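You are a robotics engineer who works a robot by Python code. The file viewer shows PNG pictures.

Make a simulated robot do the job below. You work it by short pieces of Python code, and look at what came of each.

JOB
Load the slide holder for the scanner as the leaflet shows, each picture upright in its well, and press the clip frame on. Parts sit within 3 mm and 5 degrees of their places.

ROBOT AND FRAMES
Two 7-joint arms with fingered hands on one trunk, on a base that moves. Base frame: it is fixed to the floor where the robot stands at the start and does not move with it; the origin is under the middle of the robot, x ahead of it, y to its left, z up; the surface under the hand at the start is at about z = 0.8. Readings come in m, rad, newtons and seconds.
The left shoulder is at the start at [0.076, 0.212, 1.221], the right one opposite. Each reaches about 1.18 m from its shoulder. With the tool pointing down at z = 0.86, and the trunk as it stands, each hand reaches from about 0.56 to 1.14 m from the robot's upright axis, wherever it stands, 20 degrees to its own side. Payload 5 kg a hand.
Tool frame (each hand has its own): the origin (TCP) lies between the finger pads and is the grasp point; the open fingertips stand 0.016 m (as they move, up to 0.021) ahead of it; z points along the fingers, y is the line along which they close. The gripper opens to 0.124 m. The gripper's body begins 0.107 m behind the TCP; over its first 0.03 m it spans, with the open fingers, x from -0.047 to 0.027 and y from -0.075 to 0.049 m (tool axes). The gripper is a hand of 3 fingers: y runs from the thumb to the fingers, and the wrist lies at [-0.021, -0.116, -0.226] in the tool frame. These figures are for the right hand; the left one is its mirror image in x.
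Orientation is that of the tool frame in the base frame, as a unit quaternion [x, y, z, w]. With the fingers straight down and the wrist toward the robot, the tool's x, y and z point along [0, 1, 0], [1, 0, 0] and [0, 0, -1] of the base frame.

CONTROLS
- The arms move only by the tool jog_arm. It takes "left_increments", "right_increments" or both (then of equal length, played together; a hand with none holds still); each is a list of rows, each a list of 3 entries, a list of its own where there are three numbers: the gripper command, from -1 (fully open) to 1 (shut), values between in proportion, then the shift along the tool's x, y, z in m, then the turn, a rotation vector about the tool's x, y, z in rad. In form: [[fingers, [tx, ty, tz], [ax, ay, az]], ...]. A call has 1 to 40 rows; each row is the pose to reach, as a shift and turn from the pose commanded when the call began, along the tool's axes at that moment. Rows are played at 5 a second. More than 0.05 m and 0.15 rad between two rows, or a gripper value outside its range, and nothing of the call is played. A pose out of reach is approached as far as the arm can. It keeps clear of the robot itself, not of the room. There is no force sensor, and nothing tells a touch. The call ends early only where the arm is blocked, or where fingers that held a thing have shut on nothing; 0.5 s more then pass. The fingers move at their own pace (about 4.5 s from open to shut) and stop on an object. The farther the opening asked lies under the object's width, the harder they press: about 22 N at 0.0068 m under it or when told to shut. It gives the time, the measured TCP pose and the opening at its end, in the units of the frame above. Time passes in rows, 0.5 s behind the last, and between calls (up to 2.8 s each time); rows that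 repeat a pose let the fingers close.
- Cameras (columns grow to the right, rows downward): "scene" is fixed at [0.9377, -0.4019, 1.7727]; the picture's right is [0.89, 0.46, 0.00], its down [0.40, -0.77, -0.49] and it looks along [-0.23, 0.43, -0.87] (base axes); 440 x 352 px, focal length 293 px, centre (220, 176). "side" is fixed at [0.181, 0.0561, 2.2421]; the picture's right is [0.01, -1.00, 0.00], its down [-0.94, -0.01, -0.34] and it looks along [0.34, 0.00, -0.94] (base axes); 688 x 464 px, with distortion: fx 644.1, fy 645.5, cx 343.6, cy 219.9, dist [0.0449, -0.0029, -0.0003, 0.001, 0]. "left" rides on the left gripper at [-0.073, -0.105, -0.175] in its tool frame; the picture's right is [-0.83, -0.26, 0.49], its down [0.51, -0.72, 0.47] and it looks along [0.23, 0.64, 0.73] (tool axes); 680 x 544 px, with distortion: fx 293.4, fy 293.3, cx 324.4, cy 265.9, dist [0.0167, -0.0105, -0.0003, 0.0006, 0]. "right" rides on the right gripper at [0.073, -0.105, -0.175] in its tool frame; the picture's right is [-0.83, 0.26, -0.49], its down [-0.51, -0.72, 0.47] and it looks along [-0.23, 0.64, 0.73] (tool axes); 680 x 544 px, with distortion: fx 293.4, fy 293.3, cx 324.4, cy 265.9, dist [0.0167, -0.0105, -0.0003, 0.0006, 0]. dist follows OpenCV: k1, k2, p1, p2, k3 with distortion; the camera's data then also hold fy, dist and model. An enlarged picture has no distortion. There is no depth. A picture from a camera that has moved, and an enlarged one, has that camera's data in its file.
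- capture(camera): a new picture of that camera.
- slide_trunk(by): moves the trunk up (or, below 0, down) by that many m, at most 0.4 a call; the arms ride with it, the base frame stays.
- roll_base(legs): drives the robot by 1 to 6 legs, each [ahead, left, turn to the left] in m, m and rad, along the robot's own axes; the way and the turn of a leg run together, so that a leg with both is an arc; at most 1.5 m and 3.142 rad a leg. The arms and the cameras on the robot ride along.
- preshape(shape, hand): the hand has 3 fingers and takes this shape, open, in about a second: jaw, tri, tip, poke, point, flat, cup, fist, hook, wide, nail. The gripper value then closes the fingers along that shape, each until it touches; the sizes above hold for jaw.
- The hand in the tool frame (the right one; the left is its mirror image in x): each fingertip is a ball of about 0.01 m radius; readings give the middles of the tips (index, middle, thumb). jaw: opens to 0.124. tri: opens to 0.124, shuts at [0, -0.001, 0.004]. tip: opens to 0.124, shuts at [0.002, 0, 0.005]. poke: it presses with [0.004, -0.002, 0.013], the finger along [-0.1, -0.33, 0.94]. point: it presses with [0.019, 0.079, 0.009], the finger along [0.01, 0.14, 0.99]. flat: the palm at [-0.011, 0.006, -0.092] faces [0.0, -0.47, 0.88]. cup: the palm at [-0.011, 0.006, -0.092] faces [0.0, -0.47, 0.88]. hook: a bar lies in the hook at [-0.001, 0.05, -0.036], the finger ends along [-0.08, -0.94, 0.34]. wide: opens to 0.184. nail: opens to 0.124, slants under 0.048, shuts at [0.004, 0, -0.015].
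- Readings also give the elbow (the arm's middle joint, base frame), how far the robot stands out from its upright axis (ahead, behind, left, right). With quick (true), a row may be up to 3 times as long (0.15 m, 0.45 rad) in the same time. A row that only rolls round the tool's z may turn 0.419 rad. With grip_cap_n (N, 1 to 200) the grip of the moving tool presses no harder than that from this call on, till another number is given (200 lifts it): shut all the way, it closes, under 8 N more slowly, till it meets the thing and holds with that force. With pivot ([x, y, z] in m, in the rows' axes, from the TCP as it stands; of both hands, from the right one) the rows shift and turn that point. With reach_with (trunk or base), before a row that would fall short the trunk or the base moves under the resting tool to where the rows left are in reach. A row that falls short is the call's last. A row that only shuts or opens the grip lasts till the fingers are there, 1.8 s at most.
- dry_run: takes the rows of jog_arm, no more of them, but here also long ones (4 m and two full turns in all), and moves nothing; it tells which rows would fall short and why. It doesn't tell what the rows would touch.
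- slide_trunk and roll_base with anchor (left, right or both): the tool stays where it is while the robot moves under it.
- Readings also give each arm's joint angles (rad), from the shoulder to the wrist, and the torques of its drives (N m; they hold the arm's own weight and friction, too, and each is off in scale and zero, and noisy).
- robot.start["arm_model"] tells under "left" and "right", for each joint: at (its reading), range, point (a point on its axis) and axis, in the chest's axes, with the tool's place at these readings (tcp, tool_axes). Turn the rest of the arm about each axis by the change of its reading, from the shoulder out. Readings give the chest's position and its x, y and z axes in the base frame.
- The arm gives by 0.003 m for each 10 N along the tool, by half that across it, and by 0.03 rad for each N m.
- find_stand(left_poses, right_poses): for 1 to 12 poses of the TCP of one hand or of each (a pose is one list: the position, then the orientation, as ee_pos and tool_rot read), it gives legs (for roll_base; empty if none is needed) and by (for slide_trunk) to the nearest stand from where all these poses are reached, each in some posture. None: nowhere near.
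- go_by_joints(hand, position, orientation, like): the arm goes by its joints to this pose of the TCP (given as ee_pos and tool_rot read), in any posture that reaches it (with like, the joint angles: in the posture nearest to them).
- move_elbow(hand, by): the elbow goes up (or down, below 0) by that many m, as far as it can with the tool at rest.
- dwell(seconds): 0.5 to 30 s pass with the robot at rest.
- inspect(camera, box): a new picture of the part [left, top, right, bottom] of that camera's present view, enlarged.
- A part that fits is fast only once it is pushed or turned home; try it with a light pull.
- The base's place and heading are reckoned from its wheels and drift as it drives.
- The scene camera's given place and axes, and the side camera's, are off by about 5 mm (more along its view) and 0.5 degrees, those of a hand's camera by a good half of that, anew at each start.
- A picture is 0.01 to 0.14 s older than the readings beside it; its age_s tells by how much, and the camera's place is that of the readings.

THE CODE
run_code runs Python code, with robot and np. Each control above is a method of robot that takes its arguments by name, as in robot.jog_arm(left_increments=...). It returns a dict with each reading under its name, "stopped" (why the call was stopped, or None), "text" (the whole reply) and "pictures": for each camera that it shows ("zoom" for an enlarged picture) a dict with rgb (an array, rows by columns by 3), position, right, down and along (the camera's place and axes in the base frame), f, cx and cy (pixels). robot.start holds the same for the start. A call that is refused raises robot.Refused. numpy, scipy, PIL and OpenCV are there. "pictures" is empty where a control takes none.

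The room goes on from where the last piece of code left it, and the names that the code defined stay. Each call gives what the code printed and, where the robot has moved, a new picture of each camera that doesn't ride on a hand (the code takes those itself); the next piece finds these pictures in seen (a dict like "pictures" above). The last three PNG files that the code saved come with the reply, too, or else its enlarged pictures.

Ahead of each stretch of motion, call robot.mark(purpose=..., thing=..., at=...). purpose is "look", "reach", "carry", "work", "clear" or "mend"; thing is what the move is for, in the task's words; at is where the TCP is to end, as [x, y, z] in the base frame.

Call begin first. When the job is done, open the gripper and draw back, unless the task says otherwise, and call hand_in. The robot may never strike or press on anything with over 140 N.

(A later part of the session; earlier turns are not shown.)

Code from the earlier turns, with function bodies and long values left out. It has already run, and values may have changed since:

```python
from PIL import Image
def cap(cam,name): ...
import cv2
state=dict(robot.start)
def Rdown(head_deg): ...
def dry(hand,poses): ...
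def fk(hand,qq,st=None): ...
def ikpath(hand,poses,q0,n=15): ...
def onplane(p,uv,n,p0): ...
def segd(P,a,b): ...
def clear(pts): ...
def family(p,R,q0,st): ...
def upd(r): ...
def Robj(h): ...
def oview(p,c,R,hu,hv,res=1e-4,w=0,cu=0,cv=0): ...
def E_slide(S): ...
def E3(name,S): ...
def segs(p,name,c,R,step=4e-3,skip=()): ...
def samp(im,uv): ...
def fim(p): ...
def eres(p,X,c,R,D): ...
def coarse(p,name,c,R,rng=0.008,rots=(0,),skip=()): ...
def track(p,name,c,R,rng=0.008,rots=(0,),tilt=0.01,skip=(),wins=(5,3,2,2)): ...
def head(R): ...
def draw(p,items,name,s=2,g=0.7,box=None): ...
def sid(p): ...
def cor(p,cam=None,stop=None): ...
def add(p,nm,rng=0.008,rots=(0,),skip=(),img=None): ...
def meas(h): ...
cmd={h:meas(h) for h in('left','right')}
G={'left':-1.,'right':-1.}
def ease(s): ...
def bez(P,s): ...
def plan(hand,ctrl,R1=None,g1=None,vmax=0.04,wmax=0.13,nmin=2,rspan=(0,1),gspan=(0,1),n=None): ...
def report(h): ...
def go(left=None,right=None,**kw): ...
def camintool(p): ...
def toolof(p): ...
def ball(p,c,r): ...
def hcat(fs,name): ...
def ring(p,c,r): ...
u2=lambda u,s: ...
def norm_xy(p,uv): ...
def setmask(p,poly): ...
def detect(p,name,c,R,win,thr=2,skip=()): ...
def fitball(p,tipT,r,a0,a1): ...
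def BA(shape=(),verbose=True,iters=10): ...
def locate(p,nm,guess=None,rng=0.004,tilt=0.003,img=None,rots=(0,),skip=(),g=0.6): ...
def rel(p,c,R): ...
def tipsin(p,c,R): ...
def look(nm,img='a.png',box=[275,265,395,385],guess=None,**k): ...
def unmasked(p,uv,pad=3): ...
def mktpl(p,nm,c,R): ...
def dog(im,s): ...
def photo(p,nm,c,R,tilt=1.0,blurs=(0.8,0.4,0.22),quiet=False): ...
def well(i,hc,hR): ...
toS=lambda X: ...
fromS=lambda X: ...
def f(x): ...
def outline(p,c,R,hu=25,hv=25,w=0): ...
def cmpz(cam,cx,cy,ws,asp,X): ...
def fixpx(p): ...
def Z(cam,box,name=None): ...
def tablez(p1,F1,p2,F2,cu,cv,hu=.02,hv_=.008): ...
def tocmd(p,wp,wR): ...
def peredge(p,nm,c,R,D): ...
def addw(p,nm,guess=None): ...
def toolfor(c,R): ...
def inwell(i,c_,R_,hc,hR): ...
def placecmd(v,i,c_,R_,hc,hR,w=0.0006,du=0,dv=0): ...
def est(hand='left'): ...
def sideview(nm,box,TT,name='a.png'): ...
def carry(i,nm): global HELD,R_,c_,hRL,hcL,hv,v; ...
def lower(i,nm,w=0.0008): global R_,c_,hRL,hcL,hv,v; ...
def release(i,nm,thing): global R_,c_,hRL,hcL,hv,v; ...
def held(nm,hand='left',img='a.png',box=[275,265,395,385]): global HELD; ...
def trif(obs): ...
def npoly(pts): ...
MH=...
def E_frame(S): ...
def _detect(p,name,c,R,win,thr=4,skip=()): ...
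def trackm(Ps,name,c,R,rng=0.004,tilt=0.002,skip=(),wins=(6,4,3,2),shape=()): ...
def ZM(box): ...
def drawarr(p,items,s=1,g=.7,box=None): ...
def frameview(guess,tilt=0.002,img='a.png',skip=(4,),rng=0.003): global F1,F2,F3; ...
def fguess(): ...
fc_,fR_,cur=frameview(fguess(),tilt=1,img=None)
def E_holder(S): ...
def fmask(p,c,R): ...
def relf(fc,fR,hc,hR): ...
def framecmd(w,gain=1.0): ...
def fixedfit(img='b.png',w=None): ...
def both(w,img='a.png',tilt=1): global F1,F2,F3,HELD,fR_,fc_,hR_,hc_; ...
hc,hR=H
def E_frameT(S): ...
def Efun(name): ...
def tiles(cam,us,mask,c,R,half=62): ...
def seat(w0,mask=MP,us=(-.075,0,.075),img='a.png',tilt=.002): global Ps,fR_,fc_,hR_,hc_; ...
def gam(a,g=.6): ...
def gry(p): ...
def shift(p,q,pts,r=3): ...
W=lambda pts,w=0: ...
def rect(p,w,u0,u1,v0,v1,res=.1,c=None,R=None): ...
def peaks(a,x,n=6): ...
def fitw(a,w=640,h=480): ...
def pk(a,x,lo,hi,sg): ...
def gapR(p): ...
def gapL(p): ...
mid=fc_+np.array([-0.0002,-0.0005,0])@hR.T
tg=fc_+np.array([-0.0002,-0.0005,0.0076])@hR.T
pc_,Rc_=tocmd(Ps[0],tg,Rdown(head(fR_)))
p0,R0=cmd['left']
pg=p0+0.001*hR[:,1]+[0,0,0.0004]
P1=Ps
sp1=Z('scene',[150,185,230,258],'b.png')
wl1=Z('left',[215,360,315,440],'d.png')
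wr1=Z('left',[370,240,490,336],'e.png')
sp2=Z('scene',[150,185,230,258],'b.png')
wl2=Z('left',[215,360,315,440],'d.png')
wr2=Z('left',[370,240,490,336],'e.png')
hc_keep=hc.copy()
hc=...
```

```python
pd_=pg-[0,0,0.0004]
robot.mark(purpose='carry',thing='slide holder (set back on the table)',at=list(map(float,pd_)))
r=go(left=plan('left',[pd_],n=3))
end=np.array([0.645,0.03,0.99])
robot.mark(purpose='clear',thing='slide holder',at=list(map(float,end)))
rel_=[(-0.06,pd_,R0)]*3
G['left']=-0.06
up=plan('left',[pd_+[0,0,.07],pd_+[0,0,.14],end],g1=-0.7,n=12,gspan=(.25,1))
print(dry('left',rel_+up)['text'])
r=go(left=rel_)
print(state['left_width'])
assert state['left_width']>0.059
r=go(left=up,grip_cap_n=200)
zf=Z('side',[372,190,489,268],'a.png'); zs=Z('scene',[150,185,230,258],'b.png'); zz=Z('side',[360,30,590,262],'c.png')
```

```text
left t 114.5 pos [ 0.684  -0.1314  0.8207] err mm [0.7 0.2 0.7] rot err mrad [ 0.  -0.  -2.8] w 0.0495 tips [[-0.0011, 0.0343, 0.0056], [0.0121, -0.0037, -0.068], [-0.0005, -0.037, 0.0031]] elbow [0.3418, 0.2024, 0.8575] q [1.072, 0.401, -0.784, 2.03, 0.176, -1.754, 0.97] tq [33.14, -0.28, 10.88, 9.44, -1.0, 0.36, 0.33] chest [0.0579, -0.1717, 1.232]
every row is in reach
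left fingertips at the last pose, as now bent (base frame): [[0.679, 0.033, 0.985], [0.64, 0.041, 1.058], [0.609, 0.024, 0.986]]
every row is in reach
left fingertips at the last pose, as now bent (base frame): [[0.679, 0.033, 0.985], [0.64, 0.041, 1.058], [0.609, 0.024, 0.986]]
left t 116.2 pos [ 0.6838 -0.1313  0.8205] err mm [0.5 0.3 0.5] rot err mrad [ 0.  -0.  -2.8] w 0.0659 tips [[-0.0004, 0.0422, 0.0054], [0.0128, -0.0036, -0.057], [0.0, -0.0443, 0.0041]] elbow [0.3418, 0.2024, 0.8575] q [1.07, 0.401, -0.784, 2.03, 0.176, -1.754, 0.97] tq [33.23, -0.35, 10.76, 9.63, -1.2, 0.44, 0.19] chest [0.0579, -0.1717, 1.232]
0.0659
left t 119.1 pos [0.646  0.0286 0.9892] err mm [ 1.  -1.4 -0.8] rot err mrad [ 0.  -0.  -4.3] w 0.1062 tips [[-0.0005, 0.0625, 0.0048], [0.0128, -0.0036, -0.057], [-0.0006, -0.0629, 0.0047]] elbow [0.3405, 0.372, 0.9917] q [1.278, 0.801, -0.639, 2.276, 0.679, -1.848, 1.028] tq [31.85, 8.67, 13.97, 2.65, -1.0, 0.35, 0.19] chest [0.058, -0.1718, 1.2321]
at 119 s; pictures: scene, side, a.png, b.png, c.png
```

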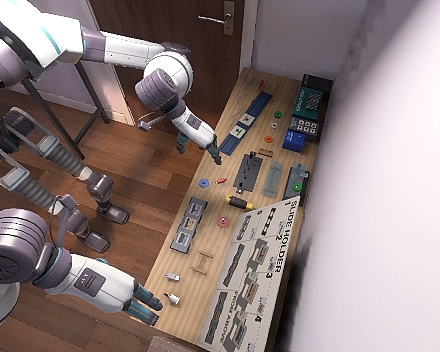

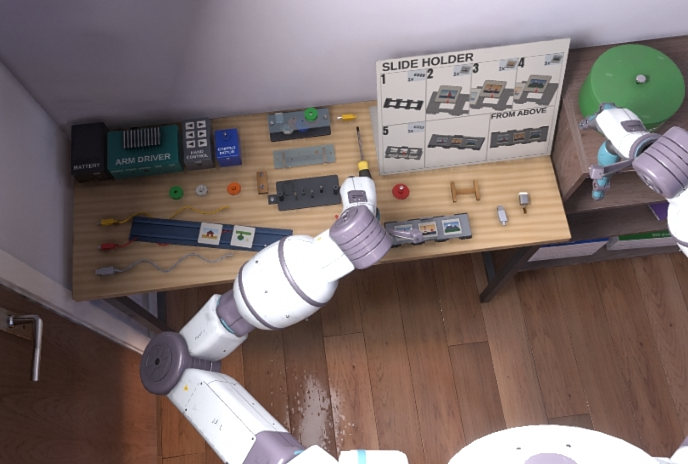

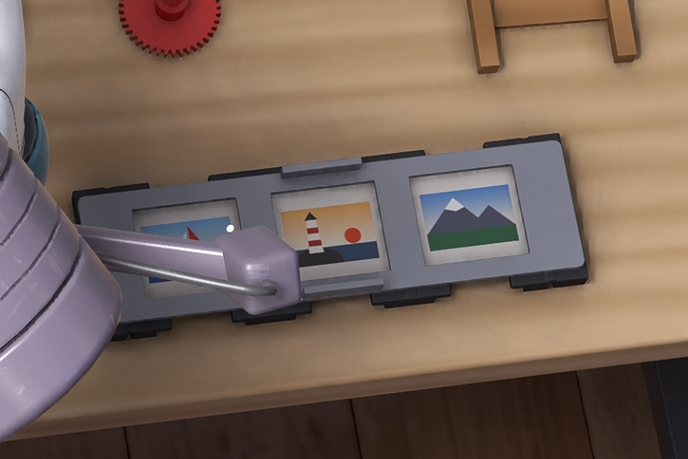

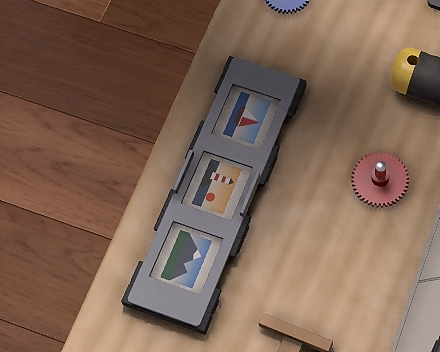

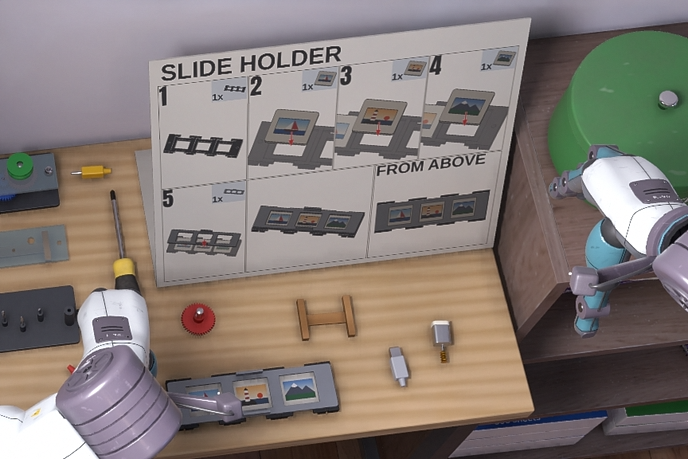

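```python
try: seat((4,4),mask=MH,img=None); Image.fromarray(gam(np.hstack([p['rgb'] for p in Ps]),.8)).save('a.png')
except Exception as e: print(e); cap('left','a.png')
s0=robot.start['pictures']['side']['rgb']; s1=robot.capture(camera='side')['pictures']['side']['rgb']
Image.fromarray(cv2.resize(np.vstack([s0[20:320,50:688],s1[20:320,50:688]]),None,fx=2.2,fy=2.2,interpolation=cv2.INTER_CUBIC)).save('b.png')
```

```text
left frameT [ 0.6829 -0.1313  0.8127] head 7.91 normal [ 0.004  -0.0011] [78, 107, 70] 0.29 {}
left holder [ 0.6828 -0.1313  0.8086] head 7.90 normal [ 0.0046 -0.0002] [34, 27, 21] 0.23 {}
frame in holder [ 0.02 -0.01  4.07] [0.04 0.05 0.01] ends [[0.02, -0.02, 4.15], [0.02, 0.01, 3.99]]
  tcp in obj mm [-165.17  -16.16  180.98] tips [[-165.0, 46.4, 176.3], [-178.0, -20.0, 238.0], [-164.2, -79.0, 176.1]] yaw diff 0.32
at 119 s; pictures: b.png
```

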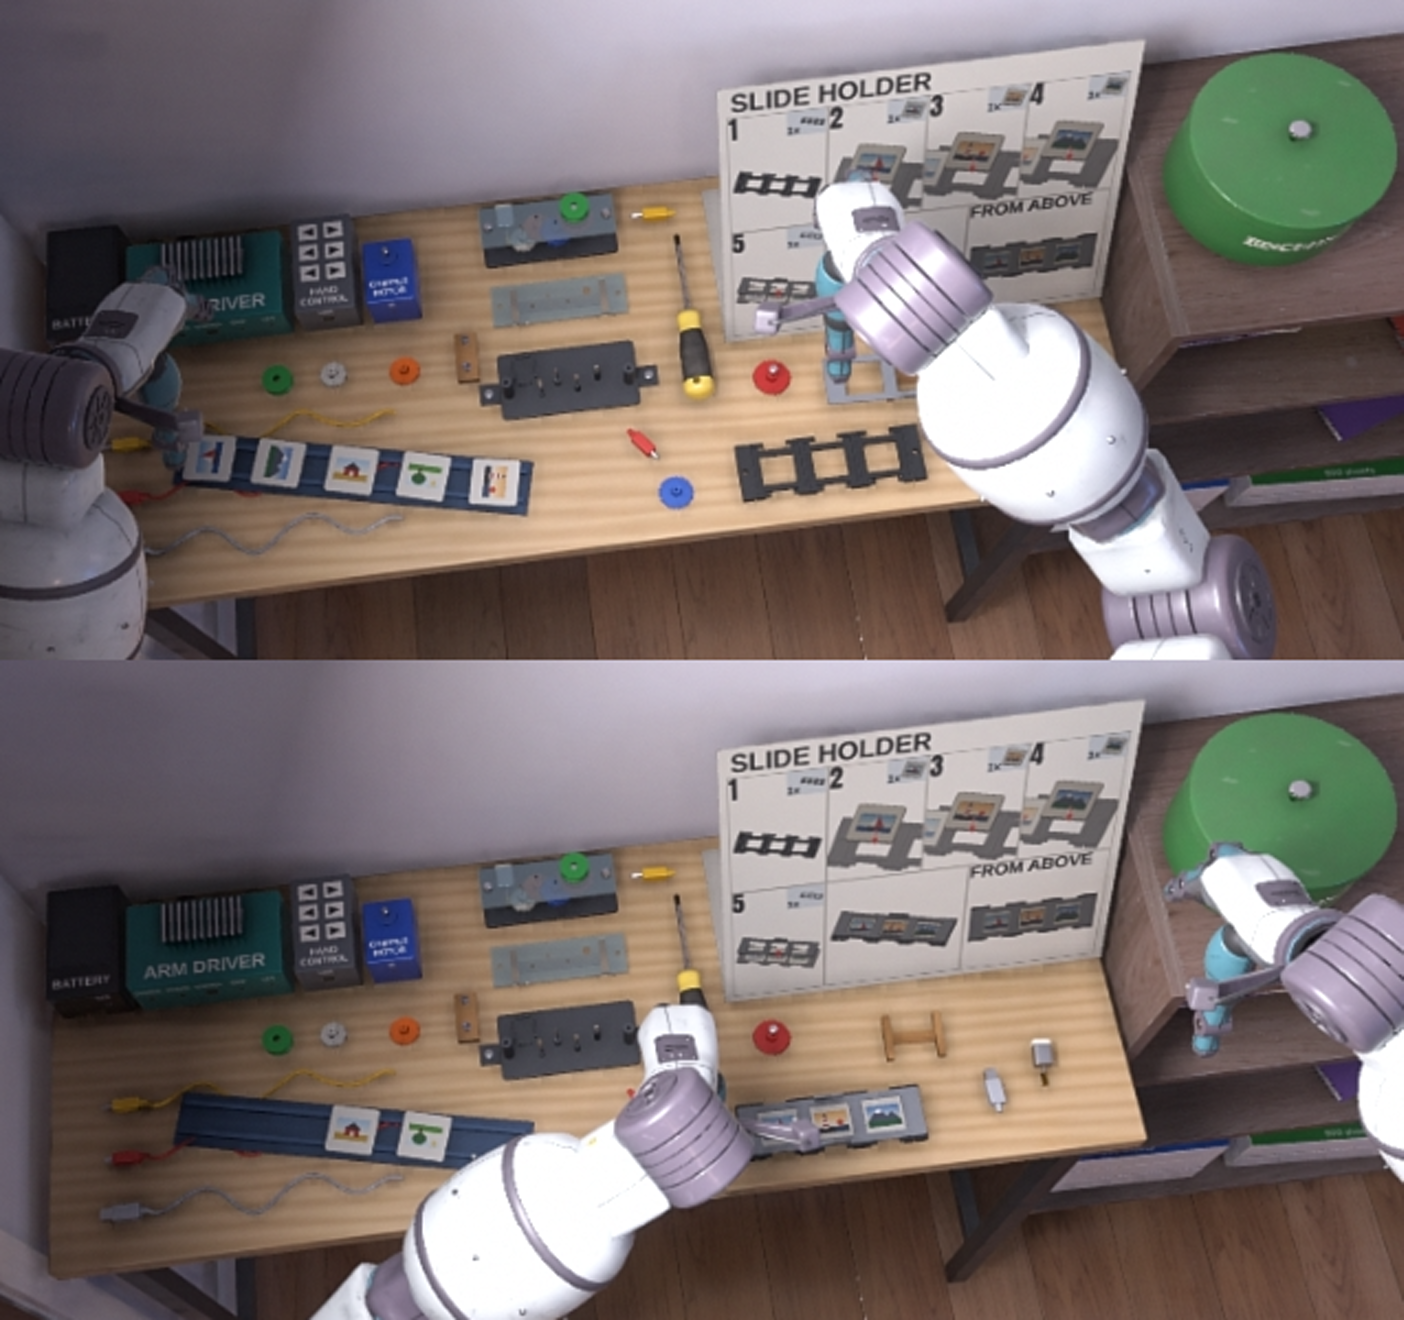

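Request:
hand_in()

```text
Handed in.
```

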